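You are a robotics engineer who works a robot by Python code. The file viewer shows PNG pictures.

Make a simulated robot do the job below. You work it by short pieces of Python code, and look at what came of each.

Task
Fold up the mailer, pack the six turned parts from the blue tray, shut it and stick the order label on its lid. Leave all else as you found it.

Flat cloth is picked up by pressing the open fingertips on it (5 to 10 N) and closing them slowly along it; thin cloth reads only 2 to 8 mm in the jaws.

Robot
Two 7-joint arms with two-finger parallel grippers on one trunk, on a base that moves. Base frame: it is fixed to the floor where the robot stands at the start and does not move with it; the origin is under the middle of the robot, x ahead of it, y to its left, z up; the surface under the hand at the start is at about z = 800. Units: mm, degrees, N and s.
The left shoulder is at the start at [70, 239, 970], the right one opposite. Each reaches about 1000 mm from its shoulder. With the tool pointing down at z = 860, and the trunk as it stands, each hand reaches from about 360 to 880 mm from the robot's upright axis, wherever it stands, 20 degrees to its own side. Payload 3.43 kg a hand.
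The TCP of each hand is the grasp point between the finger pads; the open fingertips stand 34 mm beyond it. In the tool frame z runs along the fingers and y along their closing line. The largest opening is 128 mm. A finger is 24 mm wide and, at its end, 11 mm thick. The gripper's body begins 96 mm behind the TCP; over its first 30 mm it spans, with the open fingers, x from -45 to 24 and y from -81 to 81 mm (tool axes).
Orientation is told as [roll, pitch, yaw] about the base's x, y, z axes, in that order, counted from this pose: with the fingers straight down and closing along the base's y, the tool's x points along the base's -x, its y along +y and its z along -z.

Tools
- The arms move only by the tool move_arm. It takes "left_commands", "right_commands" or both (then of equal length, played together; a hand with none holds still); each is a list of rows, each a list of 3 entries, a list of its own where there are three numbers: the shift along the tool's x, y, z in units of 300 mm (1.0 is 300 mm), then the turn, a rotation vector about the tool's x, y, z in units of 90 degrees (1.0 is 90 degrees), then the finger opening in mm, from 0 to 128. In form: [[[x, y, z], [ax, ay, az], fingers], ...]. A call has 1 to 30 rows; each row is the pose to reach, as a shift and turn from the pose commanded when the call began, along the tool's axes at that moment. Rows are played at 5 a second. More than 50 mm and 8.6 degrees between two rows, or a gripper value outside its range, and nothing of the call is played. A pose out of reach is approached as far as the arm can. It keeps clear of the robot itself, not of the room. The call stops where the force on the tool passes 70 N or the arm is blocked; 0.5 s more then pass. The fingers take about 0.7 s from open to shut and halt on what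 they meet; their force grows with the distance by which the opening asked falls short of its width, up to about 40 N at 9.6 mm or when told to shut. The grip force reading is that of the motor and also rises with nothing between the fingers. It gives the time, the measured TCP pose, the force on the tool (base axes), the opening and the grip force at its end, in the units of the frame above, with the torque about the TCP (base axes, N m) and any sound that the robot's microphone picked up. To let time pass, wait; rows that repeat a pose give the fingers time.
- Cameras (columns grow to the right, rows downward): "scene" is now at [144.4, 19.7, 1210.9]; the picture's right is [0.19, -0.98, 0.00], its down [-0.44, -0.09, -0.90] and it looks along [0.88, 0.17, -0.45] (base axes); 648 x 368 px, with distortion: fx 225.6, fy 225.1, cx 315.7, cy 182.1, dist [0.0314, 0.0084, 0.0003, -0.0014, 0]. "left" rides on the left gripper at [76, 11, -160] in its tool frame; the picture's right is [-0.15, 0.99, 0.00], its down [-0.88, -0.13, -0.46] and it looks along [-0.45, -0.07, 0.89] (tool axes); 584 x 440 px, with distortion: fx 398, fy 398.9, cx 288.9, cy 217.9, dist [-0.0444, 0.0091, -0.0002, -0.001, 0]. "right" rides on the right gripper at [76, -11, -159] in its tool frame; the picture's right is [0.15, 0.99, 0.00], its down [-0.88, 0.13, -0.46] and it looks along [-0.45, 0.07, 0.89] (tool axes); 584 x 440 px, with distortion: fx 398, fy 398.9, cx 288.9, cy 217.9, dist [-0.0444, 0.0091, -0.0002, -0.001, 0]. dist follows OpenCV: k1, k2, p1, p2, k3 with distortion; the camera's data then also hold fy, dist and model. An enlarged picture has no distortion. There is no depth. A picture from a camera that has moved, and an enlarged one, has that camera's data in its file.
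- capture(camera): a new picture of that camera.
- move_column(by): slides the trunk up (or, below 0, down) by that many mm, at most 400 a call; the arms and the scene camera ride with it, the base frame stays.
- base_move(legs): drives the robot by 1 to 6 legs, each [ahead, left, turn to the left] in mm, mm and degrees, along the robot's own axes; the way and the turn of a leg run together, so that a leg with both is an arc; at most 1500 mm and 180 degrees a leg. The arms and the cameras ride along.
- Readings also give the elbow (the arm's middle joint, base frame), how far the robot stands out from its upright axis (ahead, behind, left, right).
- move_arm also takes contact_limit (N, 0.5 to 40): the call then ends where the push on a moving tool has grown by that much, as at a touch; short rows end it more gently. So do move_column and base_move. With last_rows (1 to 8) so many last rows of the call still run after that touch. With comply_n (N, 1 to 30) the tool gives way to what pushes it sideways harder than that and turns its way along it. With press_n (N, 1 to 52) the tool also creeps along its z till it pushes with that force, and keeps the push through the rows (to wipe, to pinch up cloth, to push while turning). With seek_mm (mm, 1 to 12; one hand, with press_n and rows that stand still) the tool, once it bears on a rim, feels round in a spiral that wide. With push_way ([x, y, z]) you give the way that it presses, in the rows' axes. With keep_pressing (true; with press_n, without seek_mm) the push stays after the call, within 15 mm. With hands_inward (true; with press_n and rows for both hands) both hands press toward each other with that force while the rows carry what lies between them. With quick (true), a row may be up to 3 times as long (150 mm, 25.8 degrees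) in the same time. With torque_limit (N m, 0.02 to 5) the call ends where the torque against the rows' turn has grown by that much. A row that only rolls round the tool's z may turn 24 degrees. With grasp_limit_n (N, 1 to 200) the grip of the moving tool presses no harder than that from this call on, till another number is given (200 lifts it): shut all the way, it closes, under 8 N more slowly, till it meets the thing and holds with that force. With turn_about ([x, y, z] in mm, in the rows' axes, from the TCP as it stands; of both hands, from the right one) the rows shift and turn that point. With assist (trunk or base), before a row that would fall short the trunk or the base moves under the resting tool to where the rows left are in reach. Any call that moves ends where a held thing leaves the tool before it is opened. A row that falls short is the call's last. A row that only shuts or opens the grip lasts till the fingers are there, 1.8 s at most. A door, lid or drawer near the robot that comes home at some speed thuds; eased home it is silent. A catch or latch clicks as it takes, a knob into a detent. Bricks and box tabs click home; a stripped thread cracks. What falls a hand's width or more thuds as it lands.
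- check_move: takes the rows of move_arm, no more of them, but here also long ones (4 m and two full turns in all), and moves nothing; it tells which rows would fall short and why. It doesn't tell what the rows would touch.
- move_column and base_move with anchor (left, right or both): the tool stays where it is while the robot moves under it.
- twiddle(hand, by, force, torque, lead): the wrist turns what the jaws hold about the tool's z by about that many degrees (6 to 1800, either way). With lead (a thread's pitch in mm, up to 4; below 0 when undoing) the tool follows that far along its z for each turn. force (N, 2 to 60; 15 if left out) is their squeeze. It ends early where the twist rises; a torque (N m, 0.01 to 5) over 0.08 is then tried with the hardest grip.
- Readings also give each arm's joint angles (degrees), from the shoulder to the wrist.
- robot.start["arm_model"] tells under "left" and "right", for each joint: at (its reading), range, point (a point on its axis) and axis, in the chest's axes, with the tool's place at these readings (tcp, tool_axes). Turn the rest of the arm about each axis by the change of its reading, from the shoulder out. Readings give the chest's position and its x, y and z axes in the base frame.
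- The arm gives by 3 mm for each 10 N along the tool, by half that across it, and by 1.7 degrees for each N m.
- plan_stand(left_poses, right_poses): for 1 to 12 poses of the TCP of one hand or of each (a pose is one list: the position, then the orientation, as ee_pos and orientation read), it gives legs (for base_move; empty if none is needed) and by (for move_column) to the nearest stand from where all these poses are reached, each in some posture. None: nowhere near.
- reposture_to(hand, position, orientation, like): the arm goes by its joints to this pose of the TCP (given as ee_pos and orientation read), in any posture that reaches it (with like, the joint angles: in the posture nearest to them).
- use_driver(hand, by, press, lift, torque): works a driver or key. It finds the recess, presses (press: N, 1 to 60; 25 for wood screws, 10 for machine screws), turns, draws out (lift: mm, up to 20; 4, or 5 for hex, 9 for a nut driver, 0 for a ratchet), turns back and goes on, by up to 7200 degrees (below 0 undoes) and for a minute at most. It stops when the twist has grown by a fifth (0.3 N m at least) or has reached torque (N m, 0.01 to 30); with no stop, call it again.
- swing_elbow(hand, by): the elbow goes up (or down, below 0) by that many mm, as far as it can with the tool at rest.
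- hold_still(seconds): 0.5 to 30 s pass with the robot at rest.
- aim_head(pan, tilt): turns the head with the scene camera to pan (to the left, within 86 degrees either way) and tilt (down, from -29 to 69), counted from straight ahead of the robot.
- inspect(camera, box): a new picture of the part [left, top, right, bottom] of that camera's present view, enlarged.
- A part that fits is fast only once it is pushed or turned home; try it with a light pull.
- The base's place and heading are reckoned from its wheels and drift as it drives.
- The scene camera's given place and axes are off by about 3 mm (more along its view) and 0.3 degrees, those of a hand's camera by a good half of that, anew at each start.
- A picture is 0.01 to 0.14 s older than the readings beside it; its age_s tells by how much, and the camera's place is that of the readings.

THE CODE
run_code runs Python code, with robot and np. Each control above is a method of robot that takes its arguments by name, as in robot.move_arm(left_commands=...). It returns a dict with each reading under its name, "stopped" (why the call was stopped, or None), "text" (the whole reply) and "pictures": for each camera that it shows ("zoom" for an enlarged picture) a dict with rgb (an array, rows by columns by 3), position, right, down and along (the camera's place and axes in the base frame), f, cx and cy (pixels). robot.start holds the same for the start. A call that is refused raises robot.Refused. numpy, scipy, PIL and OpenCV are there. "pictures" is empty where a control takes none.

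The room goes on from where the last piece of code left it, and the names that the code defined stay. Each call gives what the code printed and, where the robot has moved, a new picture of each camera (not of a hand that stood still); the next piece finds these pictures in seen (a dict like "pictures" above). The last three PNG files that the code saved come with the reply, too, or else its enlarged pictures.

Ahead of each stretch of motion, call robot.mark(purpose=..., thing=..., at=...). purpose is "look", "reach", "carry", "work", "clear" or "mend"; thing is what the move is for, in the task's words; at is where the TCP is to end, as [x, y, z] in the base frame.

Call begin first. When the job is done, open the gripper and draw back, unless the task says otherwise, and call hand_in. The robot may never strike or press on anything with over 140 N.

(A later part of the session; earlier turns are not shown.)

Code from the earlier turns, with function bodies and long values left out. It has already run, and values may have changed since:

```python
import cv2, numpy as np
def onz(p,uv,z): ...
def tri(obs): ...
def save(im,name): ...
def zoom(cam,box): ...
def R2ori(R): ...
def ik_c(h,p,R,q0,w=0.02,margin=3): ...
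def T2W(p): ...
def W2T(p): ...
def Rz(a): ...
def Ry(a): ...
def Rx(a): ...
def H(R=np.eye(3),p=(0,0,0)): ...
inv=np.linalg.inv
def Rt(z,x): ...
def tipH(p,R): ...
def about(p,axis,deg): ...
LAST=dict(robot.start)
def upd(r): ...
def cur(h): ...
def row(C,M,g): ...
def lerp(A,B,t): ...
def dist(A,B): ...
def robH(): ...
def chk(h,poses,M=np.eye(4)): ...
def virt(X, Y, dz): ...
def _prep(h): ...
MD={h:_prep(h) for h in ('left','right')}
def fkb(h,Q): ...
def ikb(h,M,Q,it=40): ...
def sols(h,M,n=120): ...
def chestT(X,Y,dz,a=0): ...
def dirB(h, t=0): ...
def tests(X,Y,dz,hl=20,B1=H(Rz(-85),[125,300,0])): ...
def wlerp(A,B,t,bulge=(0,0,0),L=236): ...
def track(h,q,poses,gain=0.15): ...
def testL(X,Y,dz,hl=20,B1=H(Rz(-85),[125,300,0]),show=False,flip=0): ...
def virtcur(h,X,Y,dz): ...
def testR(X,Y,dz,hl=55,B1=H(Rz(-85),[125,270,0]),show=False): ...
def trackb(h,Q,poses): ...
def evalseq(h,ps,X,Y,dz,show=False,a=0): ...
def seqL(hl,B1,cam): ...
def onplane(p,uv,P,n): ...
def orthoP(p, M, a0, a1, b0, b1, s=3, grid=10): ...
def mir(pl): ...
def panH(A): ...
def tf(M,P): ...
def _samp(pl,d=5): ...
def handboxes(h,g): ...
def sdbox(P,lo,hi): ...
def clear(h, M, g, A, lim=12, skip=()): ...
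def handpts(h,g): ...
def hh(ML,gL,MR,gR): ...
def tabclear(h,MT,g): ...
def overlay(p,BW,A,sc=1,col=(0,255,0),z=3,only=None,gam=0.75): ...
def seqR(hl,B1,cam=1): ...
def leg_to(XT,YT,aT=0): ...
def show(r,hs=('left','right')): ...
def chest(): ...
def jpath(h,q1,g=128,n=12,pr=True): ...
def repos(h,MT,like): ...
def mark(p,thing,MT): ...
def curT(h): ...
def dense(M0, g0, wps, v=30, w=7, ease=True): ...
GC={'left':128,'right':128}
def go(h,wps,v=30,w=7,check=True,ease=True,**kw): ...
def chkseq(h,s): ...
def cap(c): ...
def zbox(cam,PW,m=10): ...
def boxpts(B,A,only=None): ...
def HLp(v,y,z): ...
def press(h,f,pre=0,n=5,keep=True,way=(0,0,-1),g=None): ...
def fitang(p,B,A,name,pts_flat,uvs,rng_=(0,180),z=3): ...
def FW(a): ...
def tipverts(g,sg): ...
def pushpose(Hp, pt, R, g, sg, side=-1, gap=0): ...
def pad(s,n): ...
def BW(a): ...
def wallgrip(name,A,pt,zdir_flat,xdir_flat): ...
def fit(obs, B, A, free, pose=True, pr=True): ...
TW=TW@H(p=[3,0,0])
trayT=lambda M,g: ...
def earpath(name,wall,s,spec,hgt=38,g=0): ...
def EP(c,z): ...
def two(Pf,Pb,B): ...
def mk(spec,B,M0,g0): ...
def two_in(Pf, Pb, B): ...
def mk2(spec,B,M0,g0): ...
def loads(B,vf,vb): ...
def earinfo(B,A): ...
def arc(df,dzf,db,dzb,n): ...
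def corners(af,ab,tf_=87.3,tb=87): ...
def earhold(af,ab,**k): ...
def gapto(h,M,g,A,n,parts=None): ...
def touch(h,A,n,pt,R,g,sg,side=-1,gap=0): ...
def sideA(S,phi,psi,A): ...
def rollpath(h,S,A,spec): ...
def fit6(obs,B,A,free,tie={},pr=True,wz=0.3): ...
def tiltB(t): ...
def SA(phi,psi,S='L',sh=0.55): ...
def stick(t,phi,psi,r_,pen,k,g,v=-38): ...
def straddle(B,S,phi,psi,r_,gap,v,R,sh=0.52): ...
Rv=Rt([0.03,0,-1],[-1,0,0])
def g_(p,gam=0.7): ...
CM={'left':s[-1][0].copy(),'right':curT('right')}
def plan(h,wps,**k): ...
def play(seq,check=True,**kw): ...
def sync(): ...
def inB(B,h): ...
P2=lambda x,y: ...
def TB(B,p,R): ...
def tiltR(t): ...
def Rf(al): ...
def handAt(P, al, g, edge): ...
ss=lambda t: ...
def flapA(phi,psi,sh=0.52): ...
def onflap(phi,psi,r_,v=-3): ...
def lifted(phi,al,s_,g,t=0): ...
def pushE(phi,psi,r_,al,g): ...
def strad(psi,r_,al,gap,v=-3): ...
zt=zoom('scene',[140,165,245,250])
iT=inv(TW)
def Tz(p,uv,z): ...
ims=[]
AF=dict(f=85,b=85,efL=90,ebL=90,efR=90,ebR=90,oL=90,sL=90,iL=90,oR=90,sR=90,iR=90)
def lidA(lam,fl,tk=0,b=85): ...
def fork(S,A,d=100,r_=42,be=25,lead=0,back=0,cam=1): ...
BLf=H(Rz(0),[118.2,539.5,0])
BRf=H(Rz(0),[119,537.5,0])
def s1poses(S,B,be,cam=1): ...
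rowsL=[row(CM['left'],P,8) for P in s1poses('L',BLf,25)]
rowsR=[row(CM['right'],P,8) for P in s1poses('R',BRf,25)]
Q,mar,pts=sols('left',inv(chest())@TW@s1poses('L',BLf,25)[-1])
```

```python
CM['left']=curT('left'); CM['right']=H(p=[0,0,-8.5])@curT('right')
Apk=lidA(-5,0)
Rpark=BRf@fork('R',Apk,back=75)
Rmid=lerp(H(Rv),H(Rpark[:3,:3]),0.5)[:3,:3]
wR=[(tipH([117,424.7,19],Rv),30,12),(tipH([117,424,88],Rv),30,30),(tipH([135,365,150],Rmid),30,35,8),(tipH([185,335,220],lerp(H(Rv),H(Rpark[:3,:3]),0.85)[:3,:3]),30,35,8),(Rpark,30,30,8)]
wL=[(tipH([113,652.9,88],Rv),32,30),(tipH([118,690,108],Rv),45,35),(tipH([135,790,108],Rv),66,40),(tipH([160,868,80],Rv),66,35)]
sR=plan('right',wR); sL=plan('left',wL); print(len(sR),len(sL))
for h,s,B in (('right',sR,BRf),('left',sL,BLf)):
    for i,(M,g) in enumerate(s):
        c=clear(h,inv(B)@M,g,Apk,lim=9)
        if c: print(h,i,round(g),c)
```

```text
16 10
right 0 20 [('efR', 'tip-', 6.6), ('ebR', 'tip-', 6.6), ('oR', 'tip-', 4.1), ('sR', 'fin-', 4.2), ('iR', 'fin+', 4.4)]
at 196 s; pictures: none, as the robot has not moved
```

```python
sR=[(tipH([117,424.7,14],curT('right')[:3,:3]),30),(tipH([117,424.7,18],curT('right')[:3,:3]),30)]
sR+=dense(sR[-1][0],30,wR[1:])
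sL=dense(CM['left'],GC['left'],wL,v=24); sL=dense(CM['left'],GC['left'],[(M,g,24) for M,g,v in wL]); print(len(sR),len(sL))
mark('reach','red pulley in the blue tray',sL[-1][0])
r=play({'left':sL,'right':sR}); show(r)
```

```text
17 14
t 200.3 stopped: None
left tipT [159.5 866.8  79.1] z [0.03, -0.0, -1.0] F [ 0.1  0.5 -0.4] Tq [-0.02, -0.03, -0.01] open 65.7 grip 0.0 q [71.0, 44.0, -72.0, 93.0, 76.0, -94.0, 45.0]
right tipT [217.8 356.2 240. ] z [-0.08, 0.42, -0.91] F [-1.  -0.6 -1.1] Tq [-0.01, 0.02, -0.04] open 30.2 grip 0.0 q [85.0, 36.0, -68.0, 70.0, 103.0, -96.0, -52.0]
  > left joints allow a turn about the tool's z of: [220.0, -130.0]
  > right joints allow a turn about the tool's z of: [230.0, -120.0]
at 200 s; pictures: scene, right, left
```

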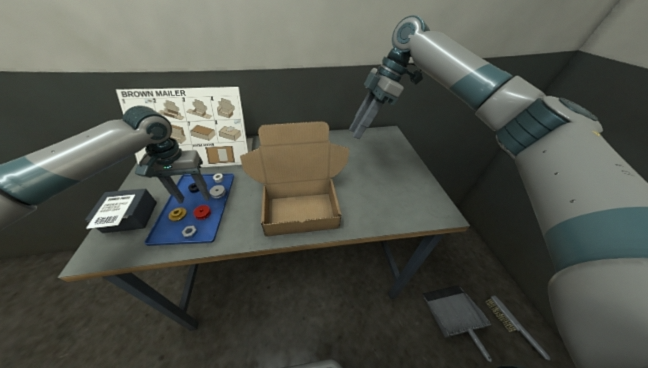

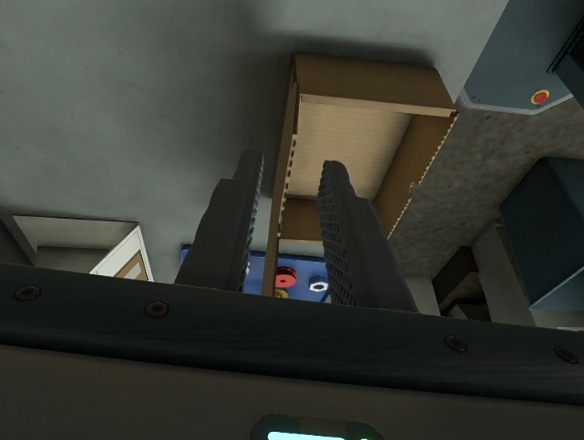

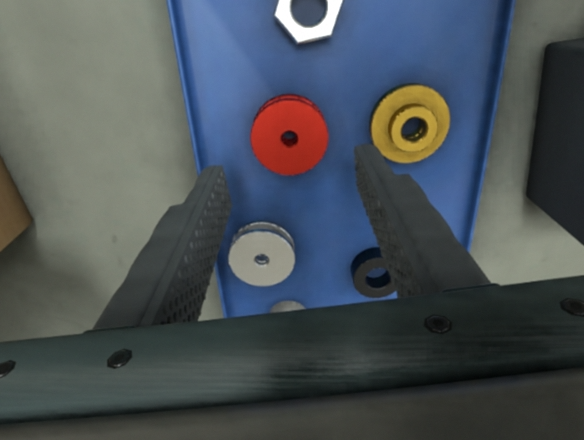

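```python
print(Rv.round(3).tolist()); RV0=np.diag([-1.,1,-1])
pl=cap('left'); ps=cap('scene')
zl=zoom('left',[190,0,490,330]); zt=zoom('scene',[150,165,245,245]); zd=zoom('scene',[75,180,165,240]); zc=zoom('scene',[150,125,255,175])
def up2(p,gam=0.8): return cv2.resize(g_(p,gam),None,fx=2,fy=2,interpolation=cv2.INTER_CUBIC)
save(up2(zl),'a.png'); save(up2(zt),'b.png'); save(up2(zd),'c.png')
```

```text
[[-1.0, 0.0, 0.03], [0.0, 1.0, 0.0], [-0.03, 0.0, -1.0]]
at 200 s; pictures: a.png, b.png, c.png
```

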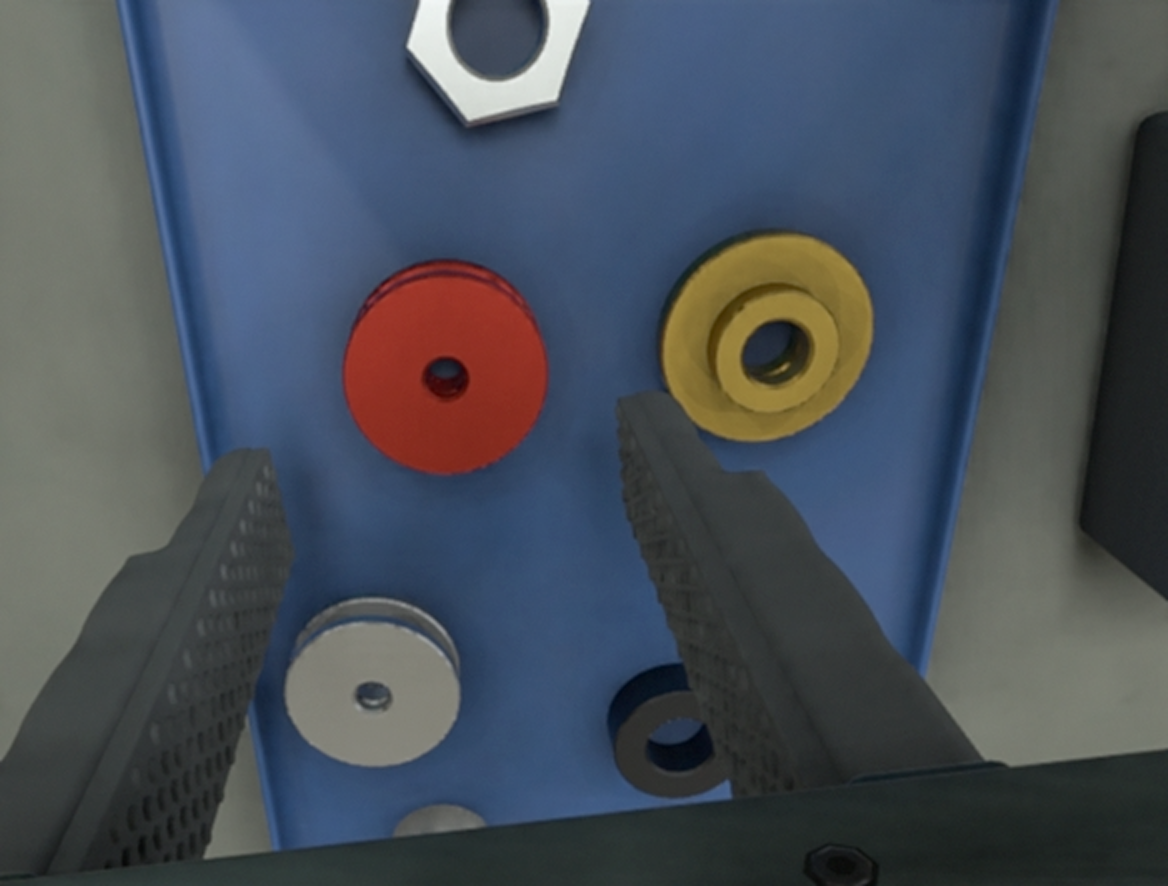

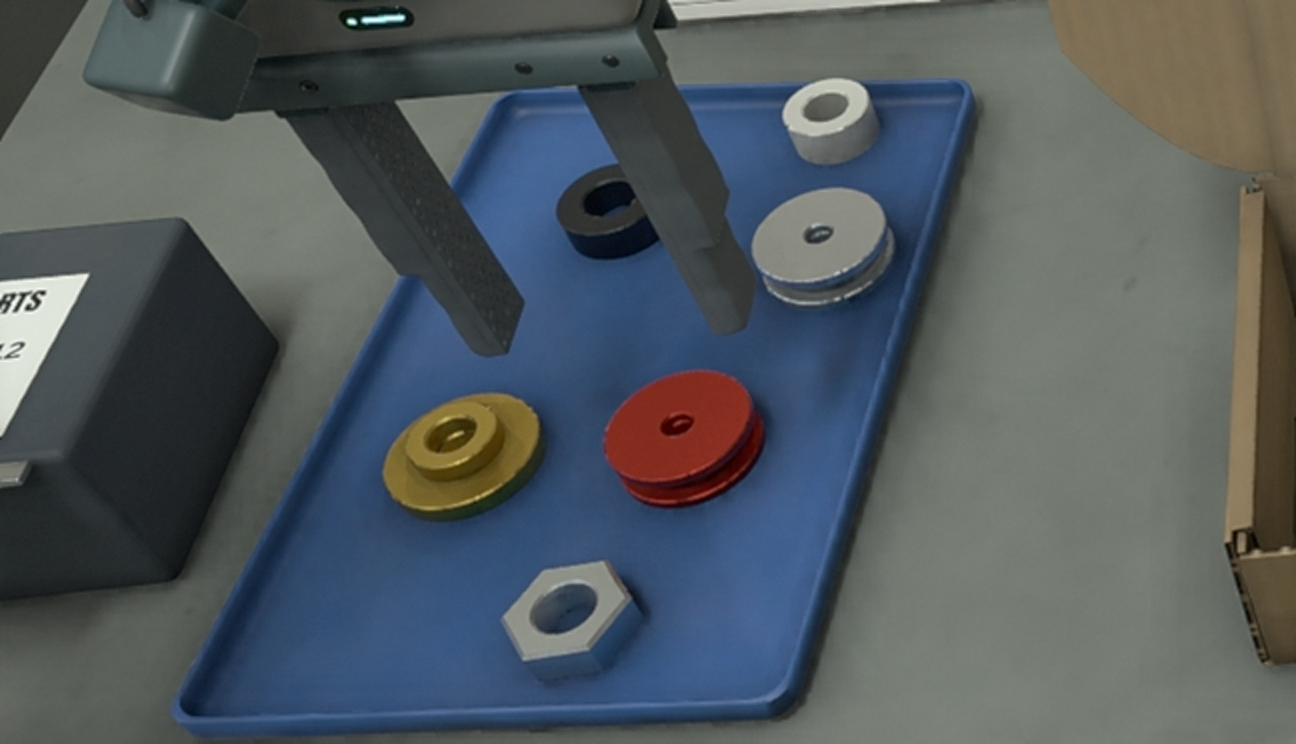

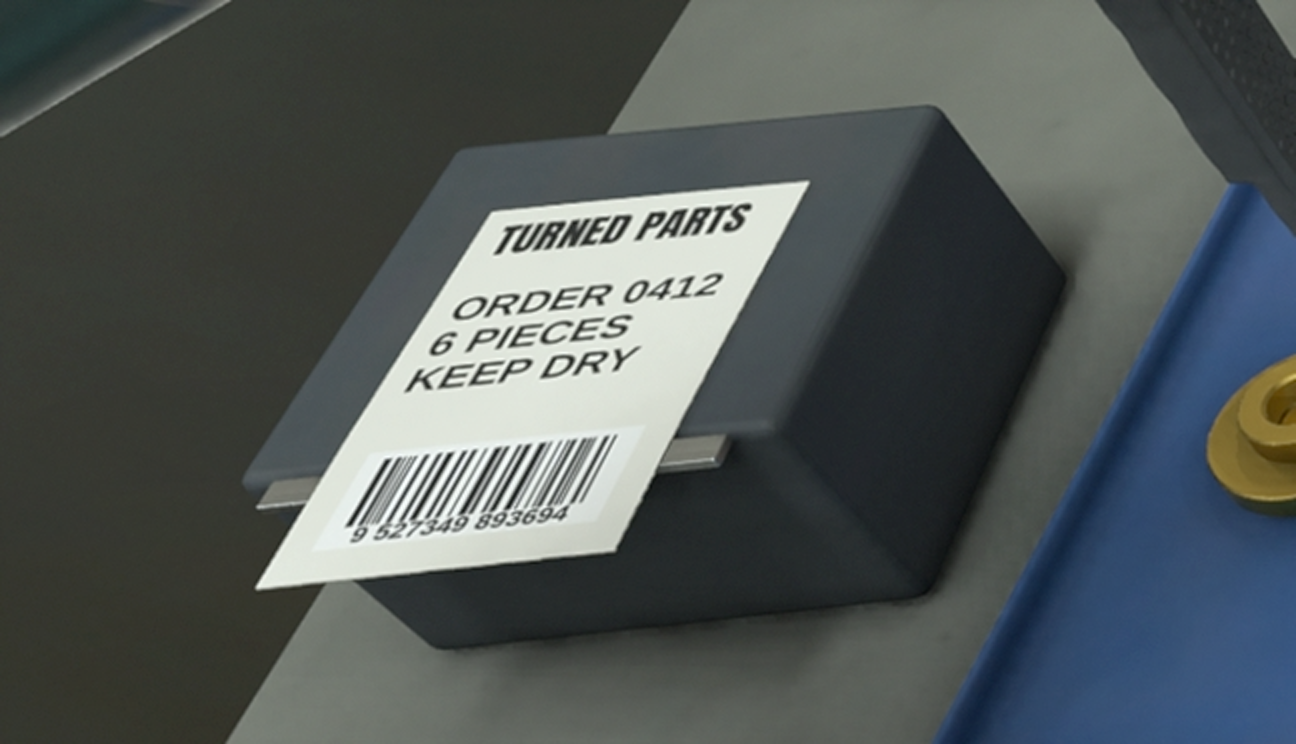

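```python
zlab=zd; ztray=zt; zltray=zl
for nm,a,b in [('red',(446,378),(677,425)),('alu',(373,696),(818,234)),('brass',(777,353),(452,434)),('nut',(498,26),(564,608)),('black',(679,745),(611,200))]:
    X,e=tri([(zl,P2(*a)),(zt,P2(*b))]); print(nm,tf(iT,X)[0].round(1),np.round(e,1),'| L on z19',Tz(zl,P2(*a),19).round(1),'S on z19',Tz(zt,P2(*b),19).round(1))
def circ(p,uvs,z):
    P=np.array([Tz(p,P2(*u),z)[:2] for u in uvs]); s=np.linalg.lstsq(np.c_[2*P,np.ones(len(P))],(P**2).sum(1),rcond=None)[0]; return s[:2].round(1),round(2*np.sqrt(s[2]+s[0]**2+s[1]**2),1)
for z in (15,18,21):
    print(z,'red',circ(zl,[(343,375),(446,476),(549,372),(446,275)],z),'alu',circ(zl,[(285,692),(373,767),(461,694),(373,621)],z),'black',circ(zl,[(614,745),(672,798),(690,690),(630,712)],z))
print('red bottom',circ(zl,[(446,259),(375,290),(515,288)],4),'brass',circ(zl,[(663,345),(752,442),(875,322),(780,233)],9),circ(zl,[(716,355),(772,412),(839,345),(780,291)],17))
for z in (17,20,23): print('white',z,circ(zt,[(782,119),(832,79),(869,98),(815,137)],z))
print('white bottom',[Tz(zt,P2(*u),3).round(1) for u in [(826,164),(878,128)]], 'L',Tz(zl,P2(440,803),3))
print('nut',[Tz(zl,P2(*u),17).round(1).tolist() for u in [(407,47),(467,125),(557,104)]])
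```

```text
red [153.5 867.4  31.1] [1.1 1.1] | L on z19 [156.4 867.6  19. ] S on z19 [164.7 873.1  19. ]
alu [242.3 833.7  29.2] [2.4 2.4] | L on z19 [246.6 833.   19. ] S on z19 [255.6 838.2  19. ]
brass [156.8 942.8  35.6] [0.5 0.5] | L on z19 [162.2 947.8  19. ] S on z19 [171.4 953.2  19. ]
nut [ 82.6 889.2  28.2] [0.1 0.1] | L on z19 [ 82.8 889.5  19. ] S on z19 [ 89.2 894.3  19. ]
black [270.4 916.8  31.2] [2.3 2.3] | L on z19 [277.5 919.6  19. ] S on z19 [286.  923.9  19. ]
15 red (array([158.3, 867.4]), np.float64(51.4)) alu (array([249.6, 832.3]), np.float64(51.6)) black (array([280.9, 920.7]), np.float64(40.6))
18 red (array([157.3, 867.5]), np.float64(50.8)) alu (array([247.6, 832.8]), np.float64(51.0)) black (array([278.5, 920.2]), np.float64(40.1))
21 red (array([156.4, 867.6]), np.float64(50.1)) alu (array([245.6, 833.3]), np.float64(50.4)) black (array([276.1, 919.7]), np.float64(39.6))
red bottom (array([155.7, 867.8]), np.float64(49.1)) brass (array([162.5, 948.4]), np.float64(52.8)) (array([162.9, 948.4]), np.float64(30.0))
white 17 (array([332.2, 848.2]), np.float64(35.4))
white 20 (array([328.8, 846.8]), np.float64(35.2))
white 23 (array([325.5, 845.3]), np.float64(35.0))
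white bottom [array([312.4, 849. ,   3. ]), array([331.7, 830.6,   3. ])] L [302.2 844.1   3. ]
nut [[83.9, 869.9, 17.0], [101.0, 880.5, 17.0], [99.7, 900.5, 17.0]]
at 200 s; pictures: none, as the robot has not moved
```

```python
pr=cap('right'); zs=zoom('scene',[230,110,365,245])
save(overlay(pr,TW@BRf,Apk,2,z=0,only=['f','b','oR','sR','iR','lid','dR','tuck','oL','sL']),'a.png')
save(overlay(zs,TW@H(p=[8.5,4,0])@BLf,Apk,2,z=3,only=['f','b','oR','sR','iR','lid','dR','dL','tuck','oL','sL']),'b.png')
print('rim right',[Tz(zl,P2(*u),11).round(1).tolist() for u in [(124,0),(200,440),(277,850)]],'rim left',[Tz(zl,P2(*u),11).round(1).tolist() for u in [(1050,0),(922,670)]])
```

```text
rim right [[66.3, 811.3, 11.0], [165.9, 801.5, 11.0], [307.0, 789.8, 11.0]] rim left [[95.6, 1007.8, 11.0], [267.0, 992.7, 11.0]]
at 200 s; pictures: a.png, b.png
```

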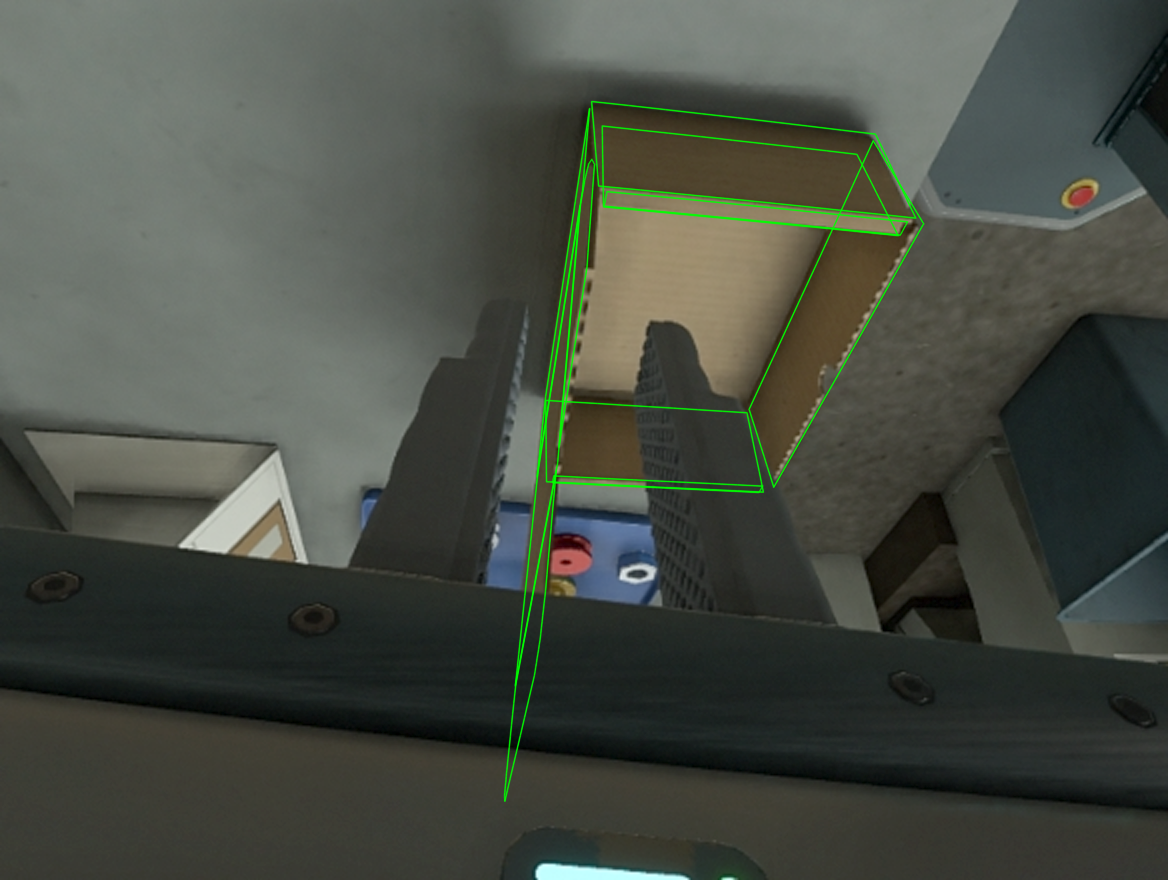

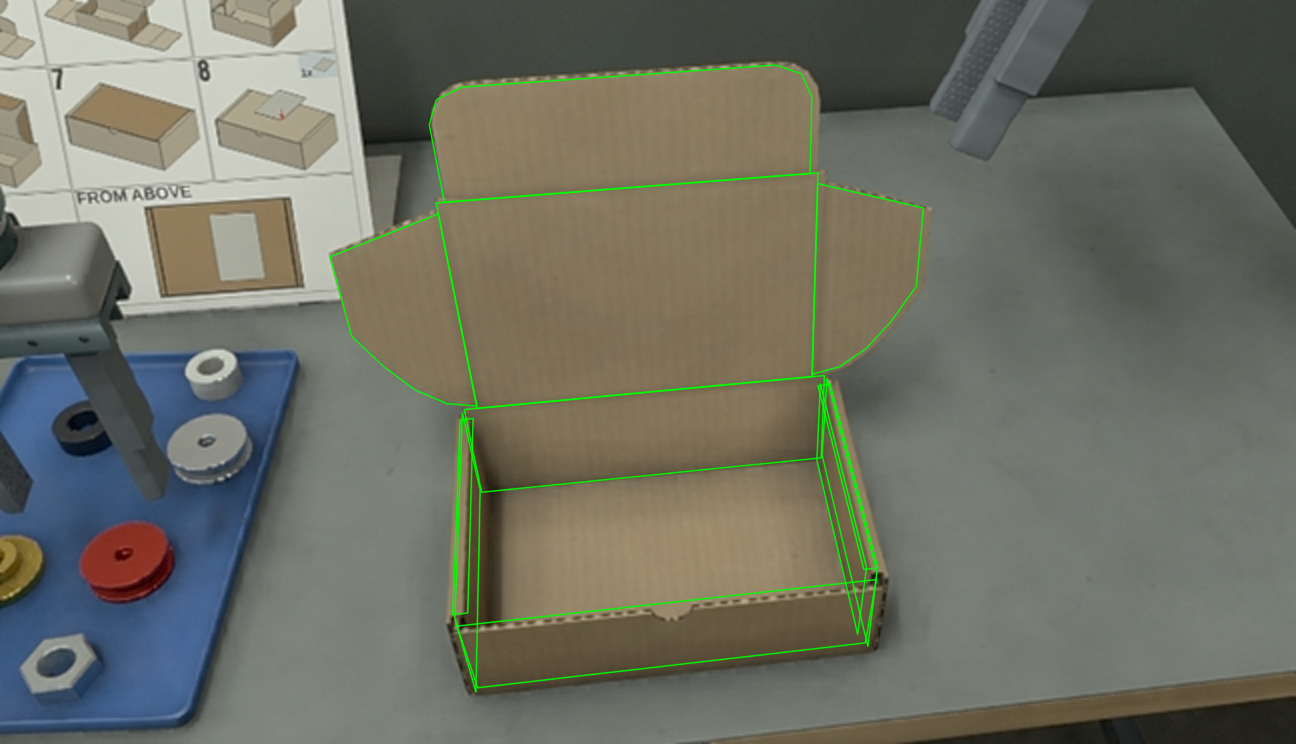

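```python
def RY(yaw,lean=0): return Rt([np.sin(np.radians(lean)),0,-np.cos(np.radians(lean))],[-1,0,0]) if yaw==0 else Rz(yaw)@Rt([np.sin(np.radians(lean)),0,-np.cos(np.radians(lean))],[-1,0,0])
PARTS={'red pulley':dict(p=(157,867.5),D=50.5,yaw=0,z=5.5,to=(-19,-2),lean=0),
 'aluminium pulley':dict(p=(247.5,833),D=51,yaw=-75,z=5.5,to=(33,-54),lean=0),
 'white spacer':dict(p=(320.3,841.6),D=35,yaw=0,z=6,to=(33,65),lean=0),
 'black ring':dict(p=(278.5,920.2),D=40,yaw=0,z=5.5,to=(-40,62),lean=0),
 'brass flange':dict(p=(162.5,948.4),D=30,yaw=0,z=10,to=(38,9),lean=4),
 'nut':dict(p=(83,889.5),D=35,yaw=-27,z=5.5,to=(-40,-63),lean=0)}
def pickpose(n,dz=0):
    q=PARTS[n]; return tipH([q['p'][0],q['p'][1],q['z']+dz],RY(q['yaw'],q['lean']))
def grab(n):
    q=PARTS[n]; g=q['D']+14
    s=plan('left',[(pickpose(n,30),g,28),(pickpose(n),g,16)]); s+=[(s[-1][0],q['D']-7)]*2
    mark('reach',n,s[-1][0]); r=play({'left':s}); return r
r=grab('red pulley'); show(r,['left'])
```

```text
t 202.9 stopped: None
left tipT [157.2 868.2   3.8] z [-0.0, 0.0, -1.0] F [0.  0.8 0.2] Tq [-0.0, 0.01, 0.0] open 49.0 grip 21.4 q [67.0, 43.0, -74.0, 89.0, 73.0, -89.0, 44.0]
  > left joints allow a turn about the tool's z of: [210.0, -130.0]
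at 203 s; pictures: scene, left
```

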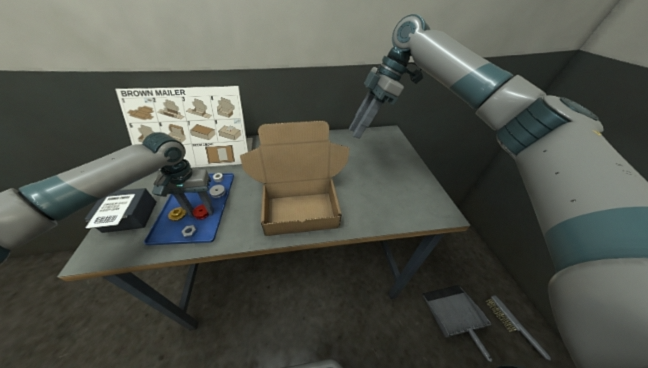

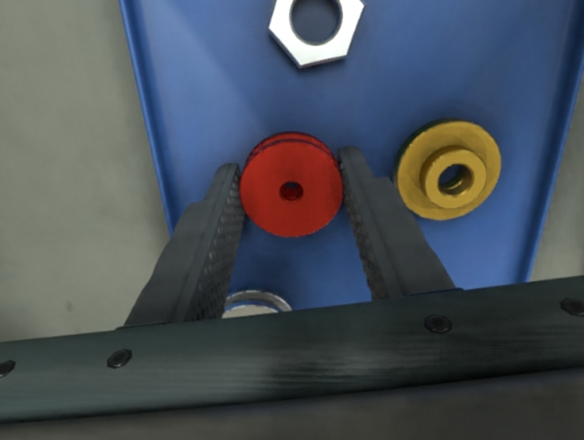

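```python
pl2=cap('left')
for nm,a,b in [('brass top',(777,353),(456,179)),('nut',(498,26),(316,19)),('red',(446,378),(291,190))]:
    X,e=tri([(zltray,P2(*a)),(pl2,np.array(b,float))]); print(nm,tf(iT,X)[0].round(1),np.round(e,1))
def placepose(n,dz=0,dv=0,dy=0):
    q=PARTS[n]; return BLf@tipH([q['to'][0]+dv,q['to'][1]+dy,q['z']+1.5+dz],RY(0,q['lean']))
def mixR(A,B,t): return lerp(H(A[:3,:3]),H(B[:3,:3]),t)[:3,:3]
def carry(n,g=None):
    q=PARTS[n]; g=GC['left']; A=pickpose(n); Bp=placepose(n); x=min(q['to'][0],15)+118.2
    pa=np.array(q['p']); gate=np.array([x,690.]); u=(gate-pa)
    w=[(pickpose(n,22),g,18),(tipH([*(pa+0.2*u),62],mixR(A,Bp,0.2)),g,34)]
    if pa[0]>200: w.append((tipH([x+25,775,92],mixR(A,Bp,0.65)),g,40))
    w+=[(tipH([*gate,98],mixR(A,Bp,0.95 if pa[0]>200 else 0.9)),g,40),(tipH([x,min(618,539.5+q['to'][1]+35),96],Bp[:3,:3]),g,38),(placepose(n,62),g,30),(placepose(n,18),g,26),(Bp,g,12)]
    s=plan('left',w,w=8); s+=[(Bp,g),(Bp,q['D']+8)]
    for i,(M,gg) in enumerate(s):
        c=clear('left',inv(BLf)@M,gg,lidA(-3.5,0),lim=5,skip=('base',))
        if c: print('near',i,c)
    return s
def leave(n,n2,dz=45):
    q=PARTS[n]; q2=PARTS[n2]; g=q['D']+8; g2=q2['D']+14; A=placepose(n); Bp=pickpose(n2); x=min(q['to'][0],15)+118.2
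    pa=np.array(q2['p']); gate=np.array([x,690.]); u=gate-pa
    w=[(placepose(n,25),g,22),(placepose(n,68,dv=x-118.2-q['to'][0],dy=0),g,32),(tipH([x,min(618,539.5+q['to'][1]+35),94],A[:3,:3]),g,36),(tipH([*gate,96],mixR(A,Bp,0.1)),g,40)]
    if pa[0]>200: w.append((tipH([x+25,775,92],mixR(A,Bp,0.45)),(g+g2)/2,40))
    w+=[(pickpose(n2,dz),g2,38)]
    s=dense(A,g,w,w=8)
    for i,(M,gg) in enumerate(s):
        c=clear('left',inv(BLf)@M,gg,lidA(-3.5,0),lim=5,skip=('base',))
        if c: print('near (leave)',i,c)
    return s
s=carry('red pulley'); s2_=leave('red pulley','aluminium pulley'); print(len(s),len(s2_))
for M,g in s+s2_: print(tf(M,[0,0,34])[0].round(),round(g),end=' ')
```

```text
brass top [162.1 948.9  17.4] [0.8 0.8]
nut [ 81.9 887.7  57.4] [0.2 0.2]
red [161.5 867.6   3.3] [0.6 0.6]
18 16
[157. 868.  14.] 44 [155. 863.  32.] 44 [148. 840.  54.] 44 [138. 809.  68.] 44 [126. 774.  77.] 44 [115. 738.  86.] 44 [103. 703.  95.] 44 [ 99. 667.  98.] 44 [ 99. 631.  97.] 44 [ 99. 595.  96.] 44 [ 99. 564.  89.] 44 [ 99. 541.  72.] 44 [ 99. 538.  48.] 44 [ 99. 538.  24.] 44 [ 99. 538.  13.] 44 [ 99. 538.   7.] 44 [ 99. 538.   7.] 44 [ 99. 538.   7.] 58 [ 99. 538.  18.] 58 [ 99. 538.  44.] 58 [ 99. 538.  75.] 58 [ 99. 569.  92.] 58 [ 99. 609.  95.] 58 [ 99. 648.  95.] 58 [ 99. 688.  96.] 58 [106. 715.  95.] 59 [114. 741.  94.] 60 [122. 766.  92.] 61 [140. 783.  87.] 62 [164. 794.  79.] 63 [188. 805.  71.] 63 [212. 816.  63.] 64 [236. 827.  55.] 65 [248. 833.  50.] 65
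at 203 s; pictures: none, as the robot has not moved
```

```python
def put(n,n2=None):
    s=carry(n); mark('carry',n,s[-1][0]); r=play({'left':s}); show(r,['left'])
    p=cap('left'); save(g_(p,0.8),'put.png')
    if r['stopped'] or n2 is None: return r
    s=leave(n,n2); mark('reach',n2,pickpose(n2)); r=play({'left':s}); show(r,['left']); return r
r=put('red pulley','aluminium pulley')
```

```text
t 207.5 stopped: None
left tipT [ 99.  536.1   3.6] z [-0.0, 0.0, -1.0] F [-0.2 -0.1  0.6] Tq [-0.02, -0.01, -0.01] open 58.2 grip 0.1 q [68.0, 10.0, -80.0, 88.0, 68.0, -94.0, 74.0]
  > left joints allow a turn about the tool's z of: [250.0, -110.0]
t 212.2 stopped: None
left tipT [247.3 832.9  47.5] z [-0.0, 0.0, -1.0] F [ 0.2 -0.1  0.1] Tq [0.03, -0.01, -0.01] open 64.7 grip 0.0 q [77.0, 31.0, -79.0, 68.0, 78.0, -89.0, -40.0]
  > left joints allow a turn about the tool's z of: [130.0, -230.0]
at 212 s; pictures: scene, left, put.png
```

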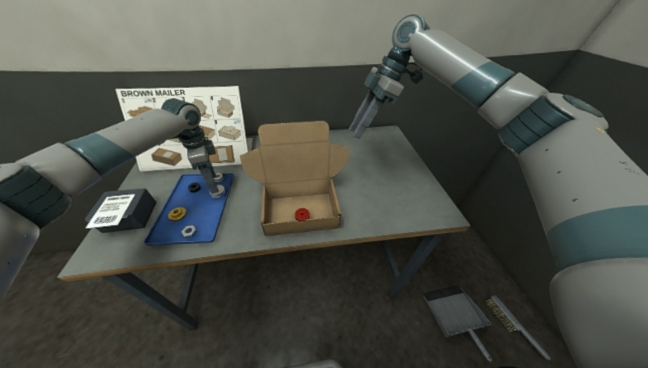

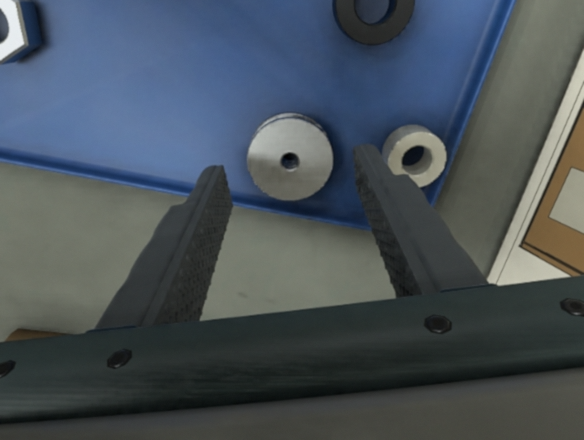

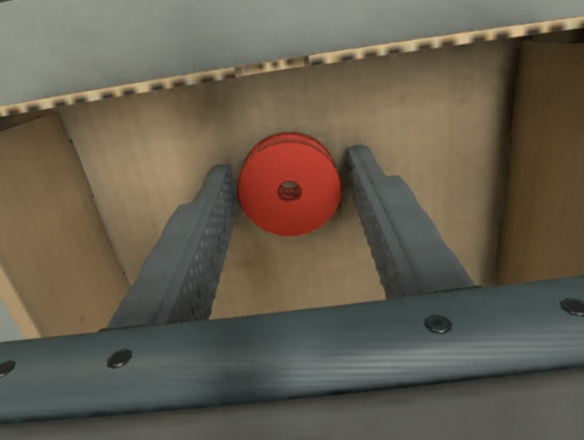

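```python
pl3=cap('left')
for nm,a,b in [('alu',(373,696),(290,161)),('black',(679,745),(373,4))]:
    X,e=tri([(zltray,P2(*a)),(pl3,np.array(b,float))]); print(nm,tf(iT,X)[0].round(1),np.round(e,1))
print('alu',Tz(pl3,(290,161),18).round(1),'white',Tz(pl3,(417,160.5),20).round(1),Tz(pl3,(417,160.5),23).round(1),'black',Tz(pl3,(373,4),18).round(1))
print('rim',[Tz(pl3,u,10).round(1).tolist() for u in [(100,173),(240,203),(360,227),(440,195),(480,90)]])
```

```text
alu [247.6 832.1  17.9] [0.7 0.7]
black [280.  919.5  16. ] [0.6 0.6]
alu [247.8 831.4  18. ] white [322.1 841.3  20. ] [321.  842.2  23. ] black [279.7 918.8  18. ]
rim [[130.5, 807.3, 10.0], [219.4, 796.8, 10.0], [299.9, 788.6, 10.0], [346.7, 817.5, 10.0], [351.3, 884.0, 10.0]]
at 212 s; pictures: none, as the robot has not moved
```

```python
print('card foot',[Tz(pl3,u,0).round(1).tolist() for u in [(493,275),(560,110)]])
PARTS['aluminium pulley']['p']=(247.8,832); PARTS['white spacer']['p']=(321.6,841.6); PARTS['black ring']['p']=(279.6,919.5)
for q in PARTS.values(): q['z']+=1.5
def do(n,n2,tol=4):
    r=grab(n); show(r,['left'])
    if r['stopped'] or abs(r['left_opening']-PARTS[n]['D']+1.5)>tol: print('CHECK GRASP'); return r
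    return put(n,n2)
r=do('aluminium pulley','white spacer')
```

```text
card foot [[410.3, 754.9, 0.0], [409.7, 878.0, 0.0]]
t 214.0 stopped: None
left tipT [246.8 832.2   4.8] z [-0.0, 0.0, -1.0] F [ 0.4 -0.6  0.4] Tq [0.01, 0.02, -0.02] open 49.3 grip 22.7 q [73.0, 30.0, -80.0, 65.0, 76.0, -86.0, -41.0]
  > left joints allow a turn about the tool's z of: [130.0, -220.0]
t 219.3 stopped: None
left tipT [152.1 483.5   8.6] z [0.0, 0.0, -1.0] F [-0.7 -0.3 -0.4] Tq [-0.01, 0.04, 0.01] open 59.4 grip 0.0 q [71.0, 1.0, -80.0, 70.0, 69.0, -92.0, 66.0]
  > left joints allow a turn about the tool's z of: [240.0, -130.0]
t 224.2 stopped: None
left tipT [324.2 842.8  52.4] z [-0.0, 0.01, -1.0] F [ 0.6 -0.1  0.3] Tq [0.02, -0.03, 0.01] open 49.5 grip 0.2 q [79.0, 18.0, -73.0, 36.0, 72.0, -89.0, 17.0]
  > left joints allow a turn about the tool's z of: [180.0, -160.0]
at 224 s; pictures: scene, left, put.png
```

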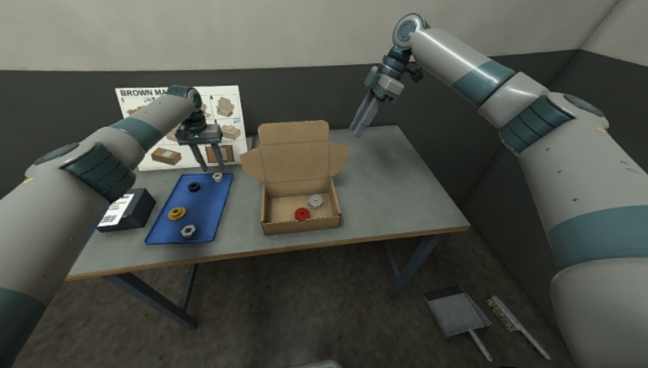

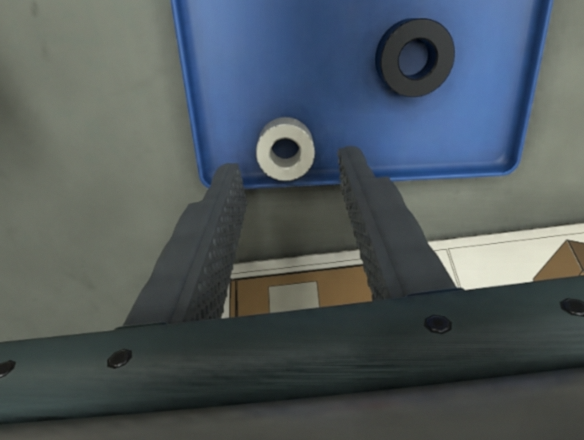

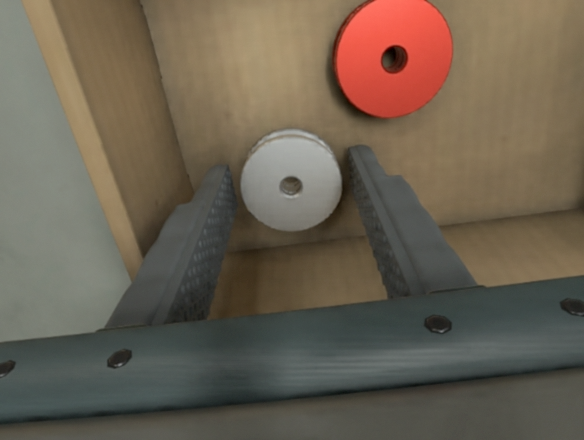

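```python
pl4=cap('left'); X,e=tri([(pl3,np.array([417,160.5])),(pl4,np.array([285.5,152.]))]); w_=tf(iT,X)[0]; print(w_.round(1),e,Tz(pl4,(285.5,152),20).round(1),Tz(pl4,(419,57),16).round(1))
PARTS['white spacer']['p']=(321.0,841.2)
r=do('white spacer','black ring')
```

```text
[318.3 843.   26.4] [1.3856005028664222, 1.3856005028663991] [318.9 842.4  20. ] [277.5 921.6  16. ]
t 226.1 stopped: None
left tipT [323.  842.7   7.6] z [-0.01, 0.01, -1.0] F [0.6 0.  0.5] Tq [0.02, -0.0, -0.01] open 32.8 grip 17.3 q [76.0, 15.0, -73.0, 30.0, 71.0, -85.0, 14.0]
  > left joints allow a turn about the tool's z of: [180.0, -160.0]
near 17 [('sL', 'fin+', 4.0), ('iL', 'fin+', 4.0)]
t 230.8 stopped: None
left tipT [150.8 606.8   9.8] z [-0.0, 0.0, -1.0] F [-0.2  0.1  1.1] Tq [0.0, 0.05, 0.0] open 42.9 grip 0.1 q [70.0, 16.0, -78.0, 83.0, 70.0, -93.0, 64.0]
  > left joints allow a turn about the tool's z of: [240.0, -120.0]
near (leave) 0 [('sL', 'fin+', 4.0), ('iL', 'fin+', 4.0)]
t 234.8 stopped: None
left tipT [282.2 919.3  51.4] z [-0.0, 0.0, -1.0] F [-0.2  0.5 -0.8] Tq [-0.0, 0.03, 0.0] open 52.7 grip 0.0 q [76.0, 31.0, -72.0, 53.0, 74.0, -90.0, 20.0]
  > left joints allow a turn about the tool's z of: [190.0, -150.0]
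at 235 s; pictures: scene, left, put.png
```

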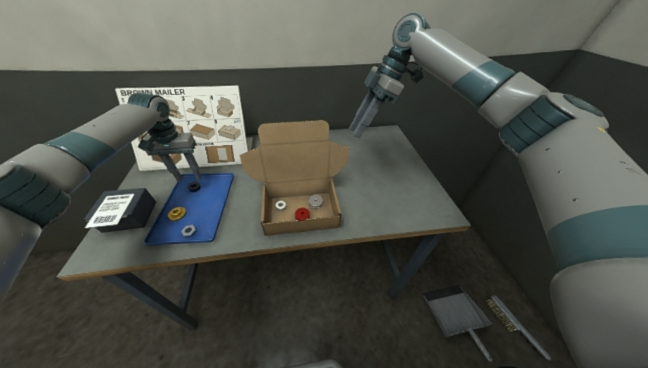

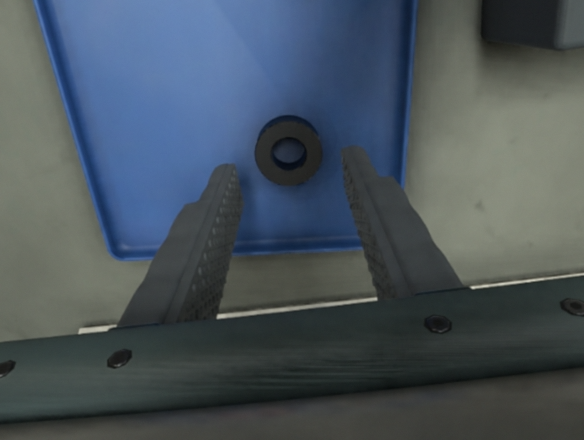

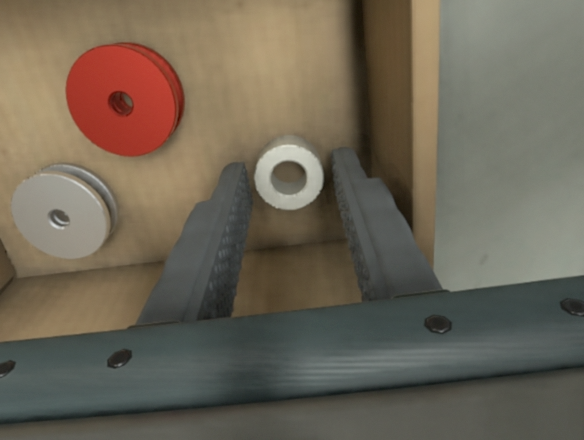

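```python
pl5=cap('left'); print(Tz(pl5,(289,153),16).round(1))
PARTS['black ring']['p']=(278,920); PARTS['black ring']['z']=6; PARTS['black ring']['to']=(-39,59)
PARTS['brass flange']['p']=(162.3,948.6); PARTS['brass flange']['z']=11
r=do('black ring','brass flange')
```

```text
[278.1 919.7  16. ]
t 236.7 stopped: None
left tipT [280.2 919.5   6.4] z [-0.01, 0.0, -1.0] F [ 0.3 -1.2  1.3] Tq [0.03, -0.07, 0.01] open 39.3 grip 26.0 q [72.0, 30.0, -74.0, 51.0, 74.0, -86.0, 19.0]
  > left joints allow a turn about the tool's z of: [190.0, -160.0]
t 241.7 stopped: None
left tipT [ 80.3 597.7   3.7] z [-0.0, 0.01, -1.0] F [-0.7  0.5  0.6] Tq [0.02, 0.02, -0.01] open 48.5 grip 0.1 q [70.0, 19.0, -83.0, 98.0, 70.0, -92.0, 77.0]
  > left joints allow a turn about the tool's z of: [250.0, -110.0]
t 246.1 stopped: None
left tipT [164.5 947.2  55. ] z [0.07, -0.0, -1.0] F [0.2 0.7 0.1] Tq [0.01, 0.01, -0.02] open 44.4 grip 0.1 q [73.0, 52.0, -76.0, 91.0, 77.0, -86.0, 37.0]
  > left joints allow a turn about the tool's z of: [210.0, -140.0]
at 246 s; pictures: scene, left, put.png
```

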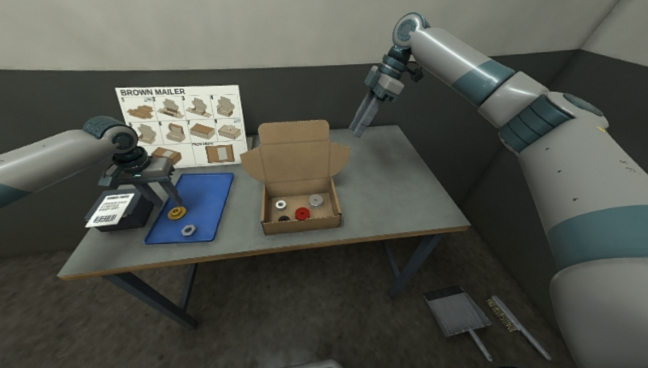

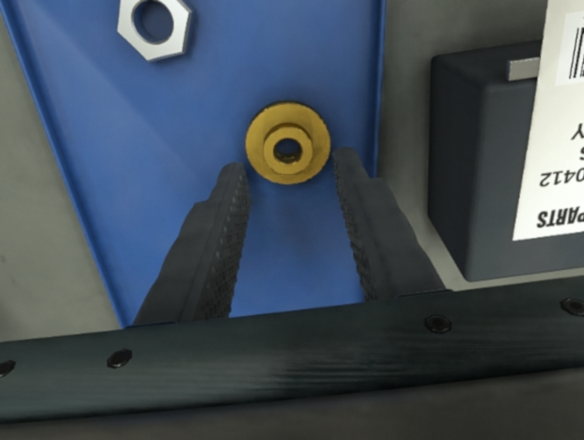

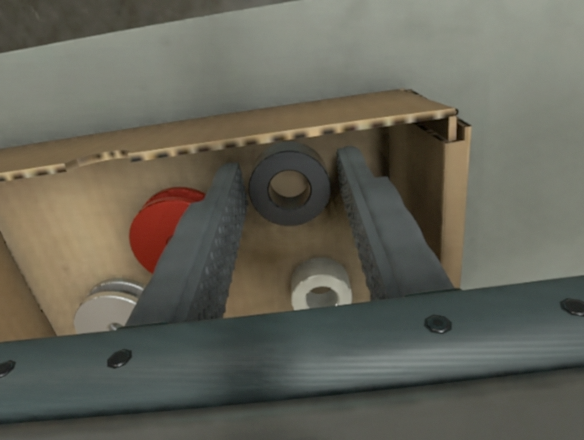

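```python
pl6=cap('left'); zl6=zoom('left',[400,0,584,300]); print(Tz(pl6,(287.5,150.5),17).round(1), 'nut',[Tz(pl6,u,15).round(1).tolist() for u in [(118,32),(148,61),(183,52),(191,11)]])
PARTS['brass flange']['to']=(38,9.5); PARTS['brass flange']['z']=11.5; PARTS['brass flange']['p']=(161.5,948.8)
r=grab('brass flange'); show(r,['left']); save(up2(zl6),'lab.png')
```

```text
[161.4 945.9  17. ] nut [[83.4, 867.6, 15.0], [99.8, 878.7, 15.0], [98.3, 898.7, 15.0], [79.7, 908.2, 15.0]]
t 247.8 stopped: None
left tipT [160.2 947.3  14.3] z [0.07, 0.0, -1.0] F [-0.2  0.8  4.2] Tq [-0.1, 0.08, -0.05] open 29.7 grip 24.0 q [69.0, 51.0, -77.0, 89.0, 74.0, -83.0, 37.0]
  > left joints allow a turn about the tool's z of: [210.0, -140.0]
at 248 s; pictures: scene, left, lab.png
```

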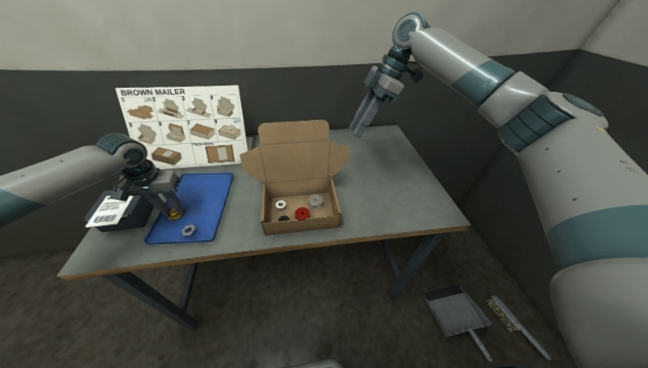

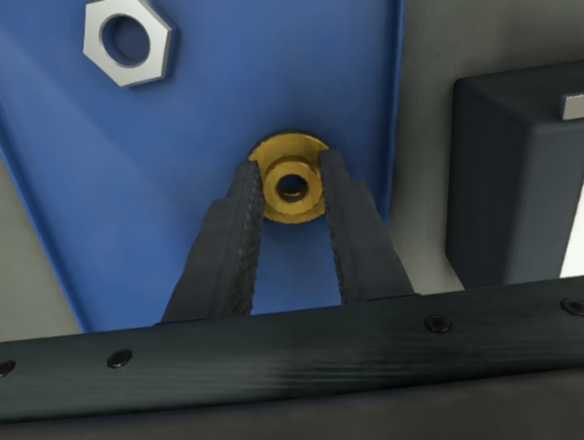

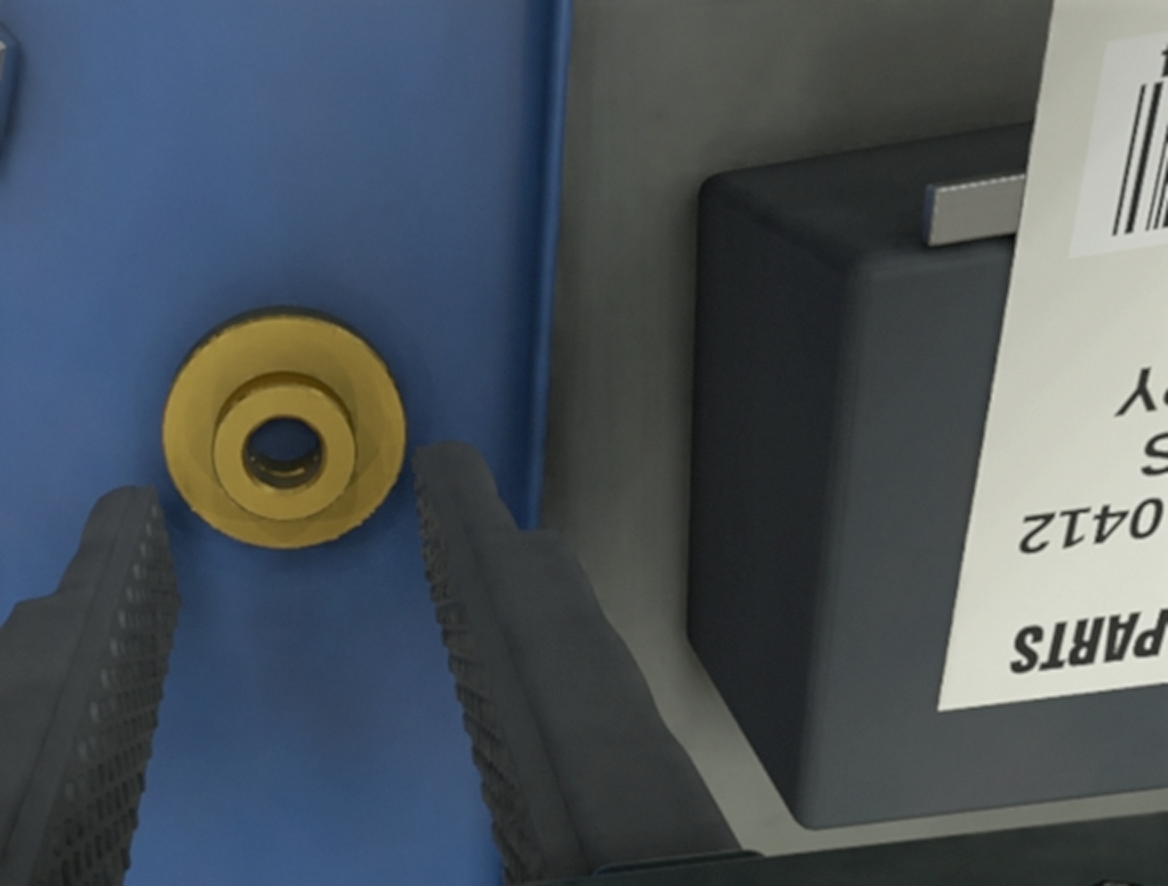

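```python
pl7=cap('left'); nc=np.array([Tz(pl7,u,17) for u in [(83,55),(122,84),(165,74),(169,29),(130,-5),(86,4)]]); print(nc.round(1),nc[[0,3]].mean(0),nc[[2,5]].mean(0))
PARTS['brass flange']['z']=13.5; PARTS['nut']['p']=(82.5,889); PARTS['nut']['z']=6.5; PARTS['nut']['to']=(-39,-62)
r=put('brass flange','nut')
```

```text
[[ 85.3 868.7  17. ]
 [ 99.8 881.3  17. ]
 [ 98.7 901.7  17. ]
 [ 81.2 908.8  17. ]
 [ 66.3 896.8  17. ]
 [ 66.5 877.7  17. ]] [ 83.2 888.8  17. ] [ 82.6 889.7  17. ]
t 252.6 stopped: None
left tipT [157.7 547.2  14.4] z [0.06, 0.0, -1.0] F [-0.7  0.1  0.4] Tq [0.02, -0.0, 0.01] open 37.5 grip 0.0 q [72.0, 10.0, -82.0, 81.0, 68.0, -90.0, 69.0]
  > left joints allow a turn about the tool's z of: [240.0, -120.0]
t 256.1 stopped: None
left tipT [ 83.2 890.6  50.7] z [-0.0, -0.0, -1.0] F [ 0.1 -0.5 -0.2] Tq [-0.01, -0.02, 0.01] open 49.0 grip 0.1 q [70.0, 53.0, -78.0, 106.0, 78.0, -90.0, 24.0]
  > left joints allow a turn about the tool's z of: [190.0, -150.0]
at 256 s; pictures: scene, left, put.png
```

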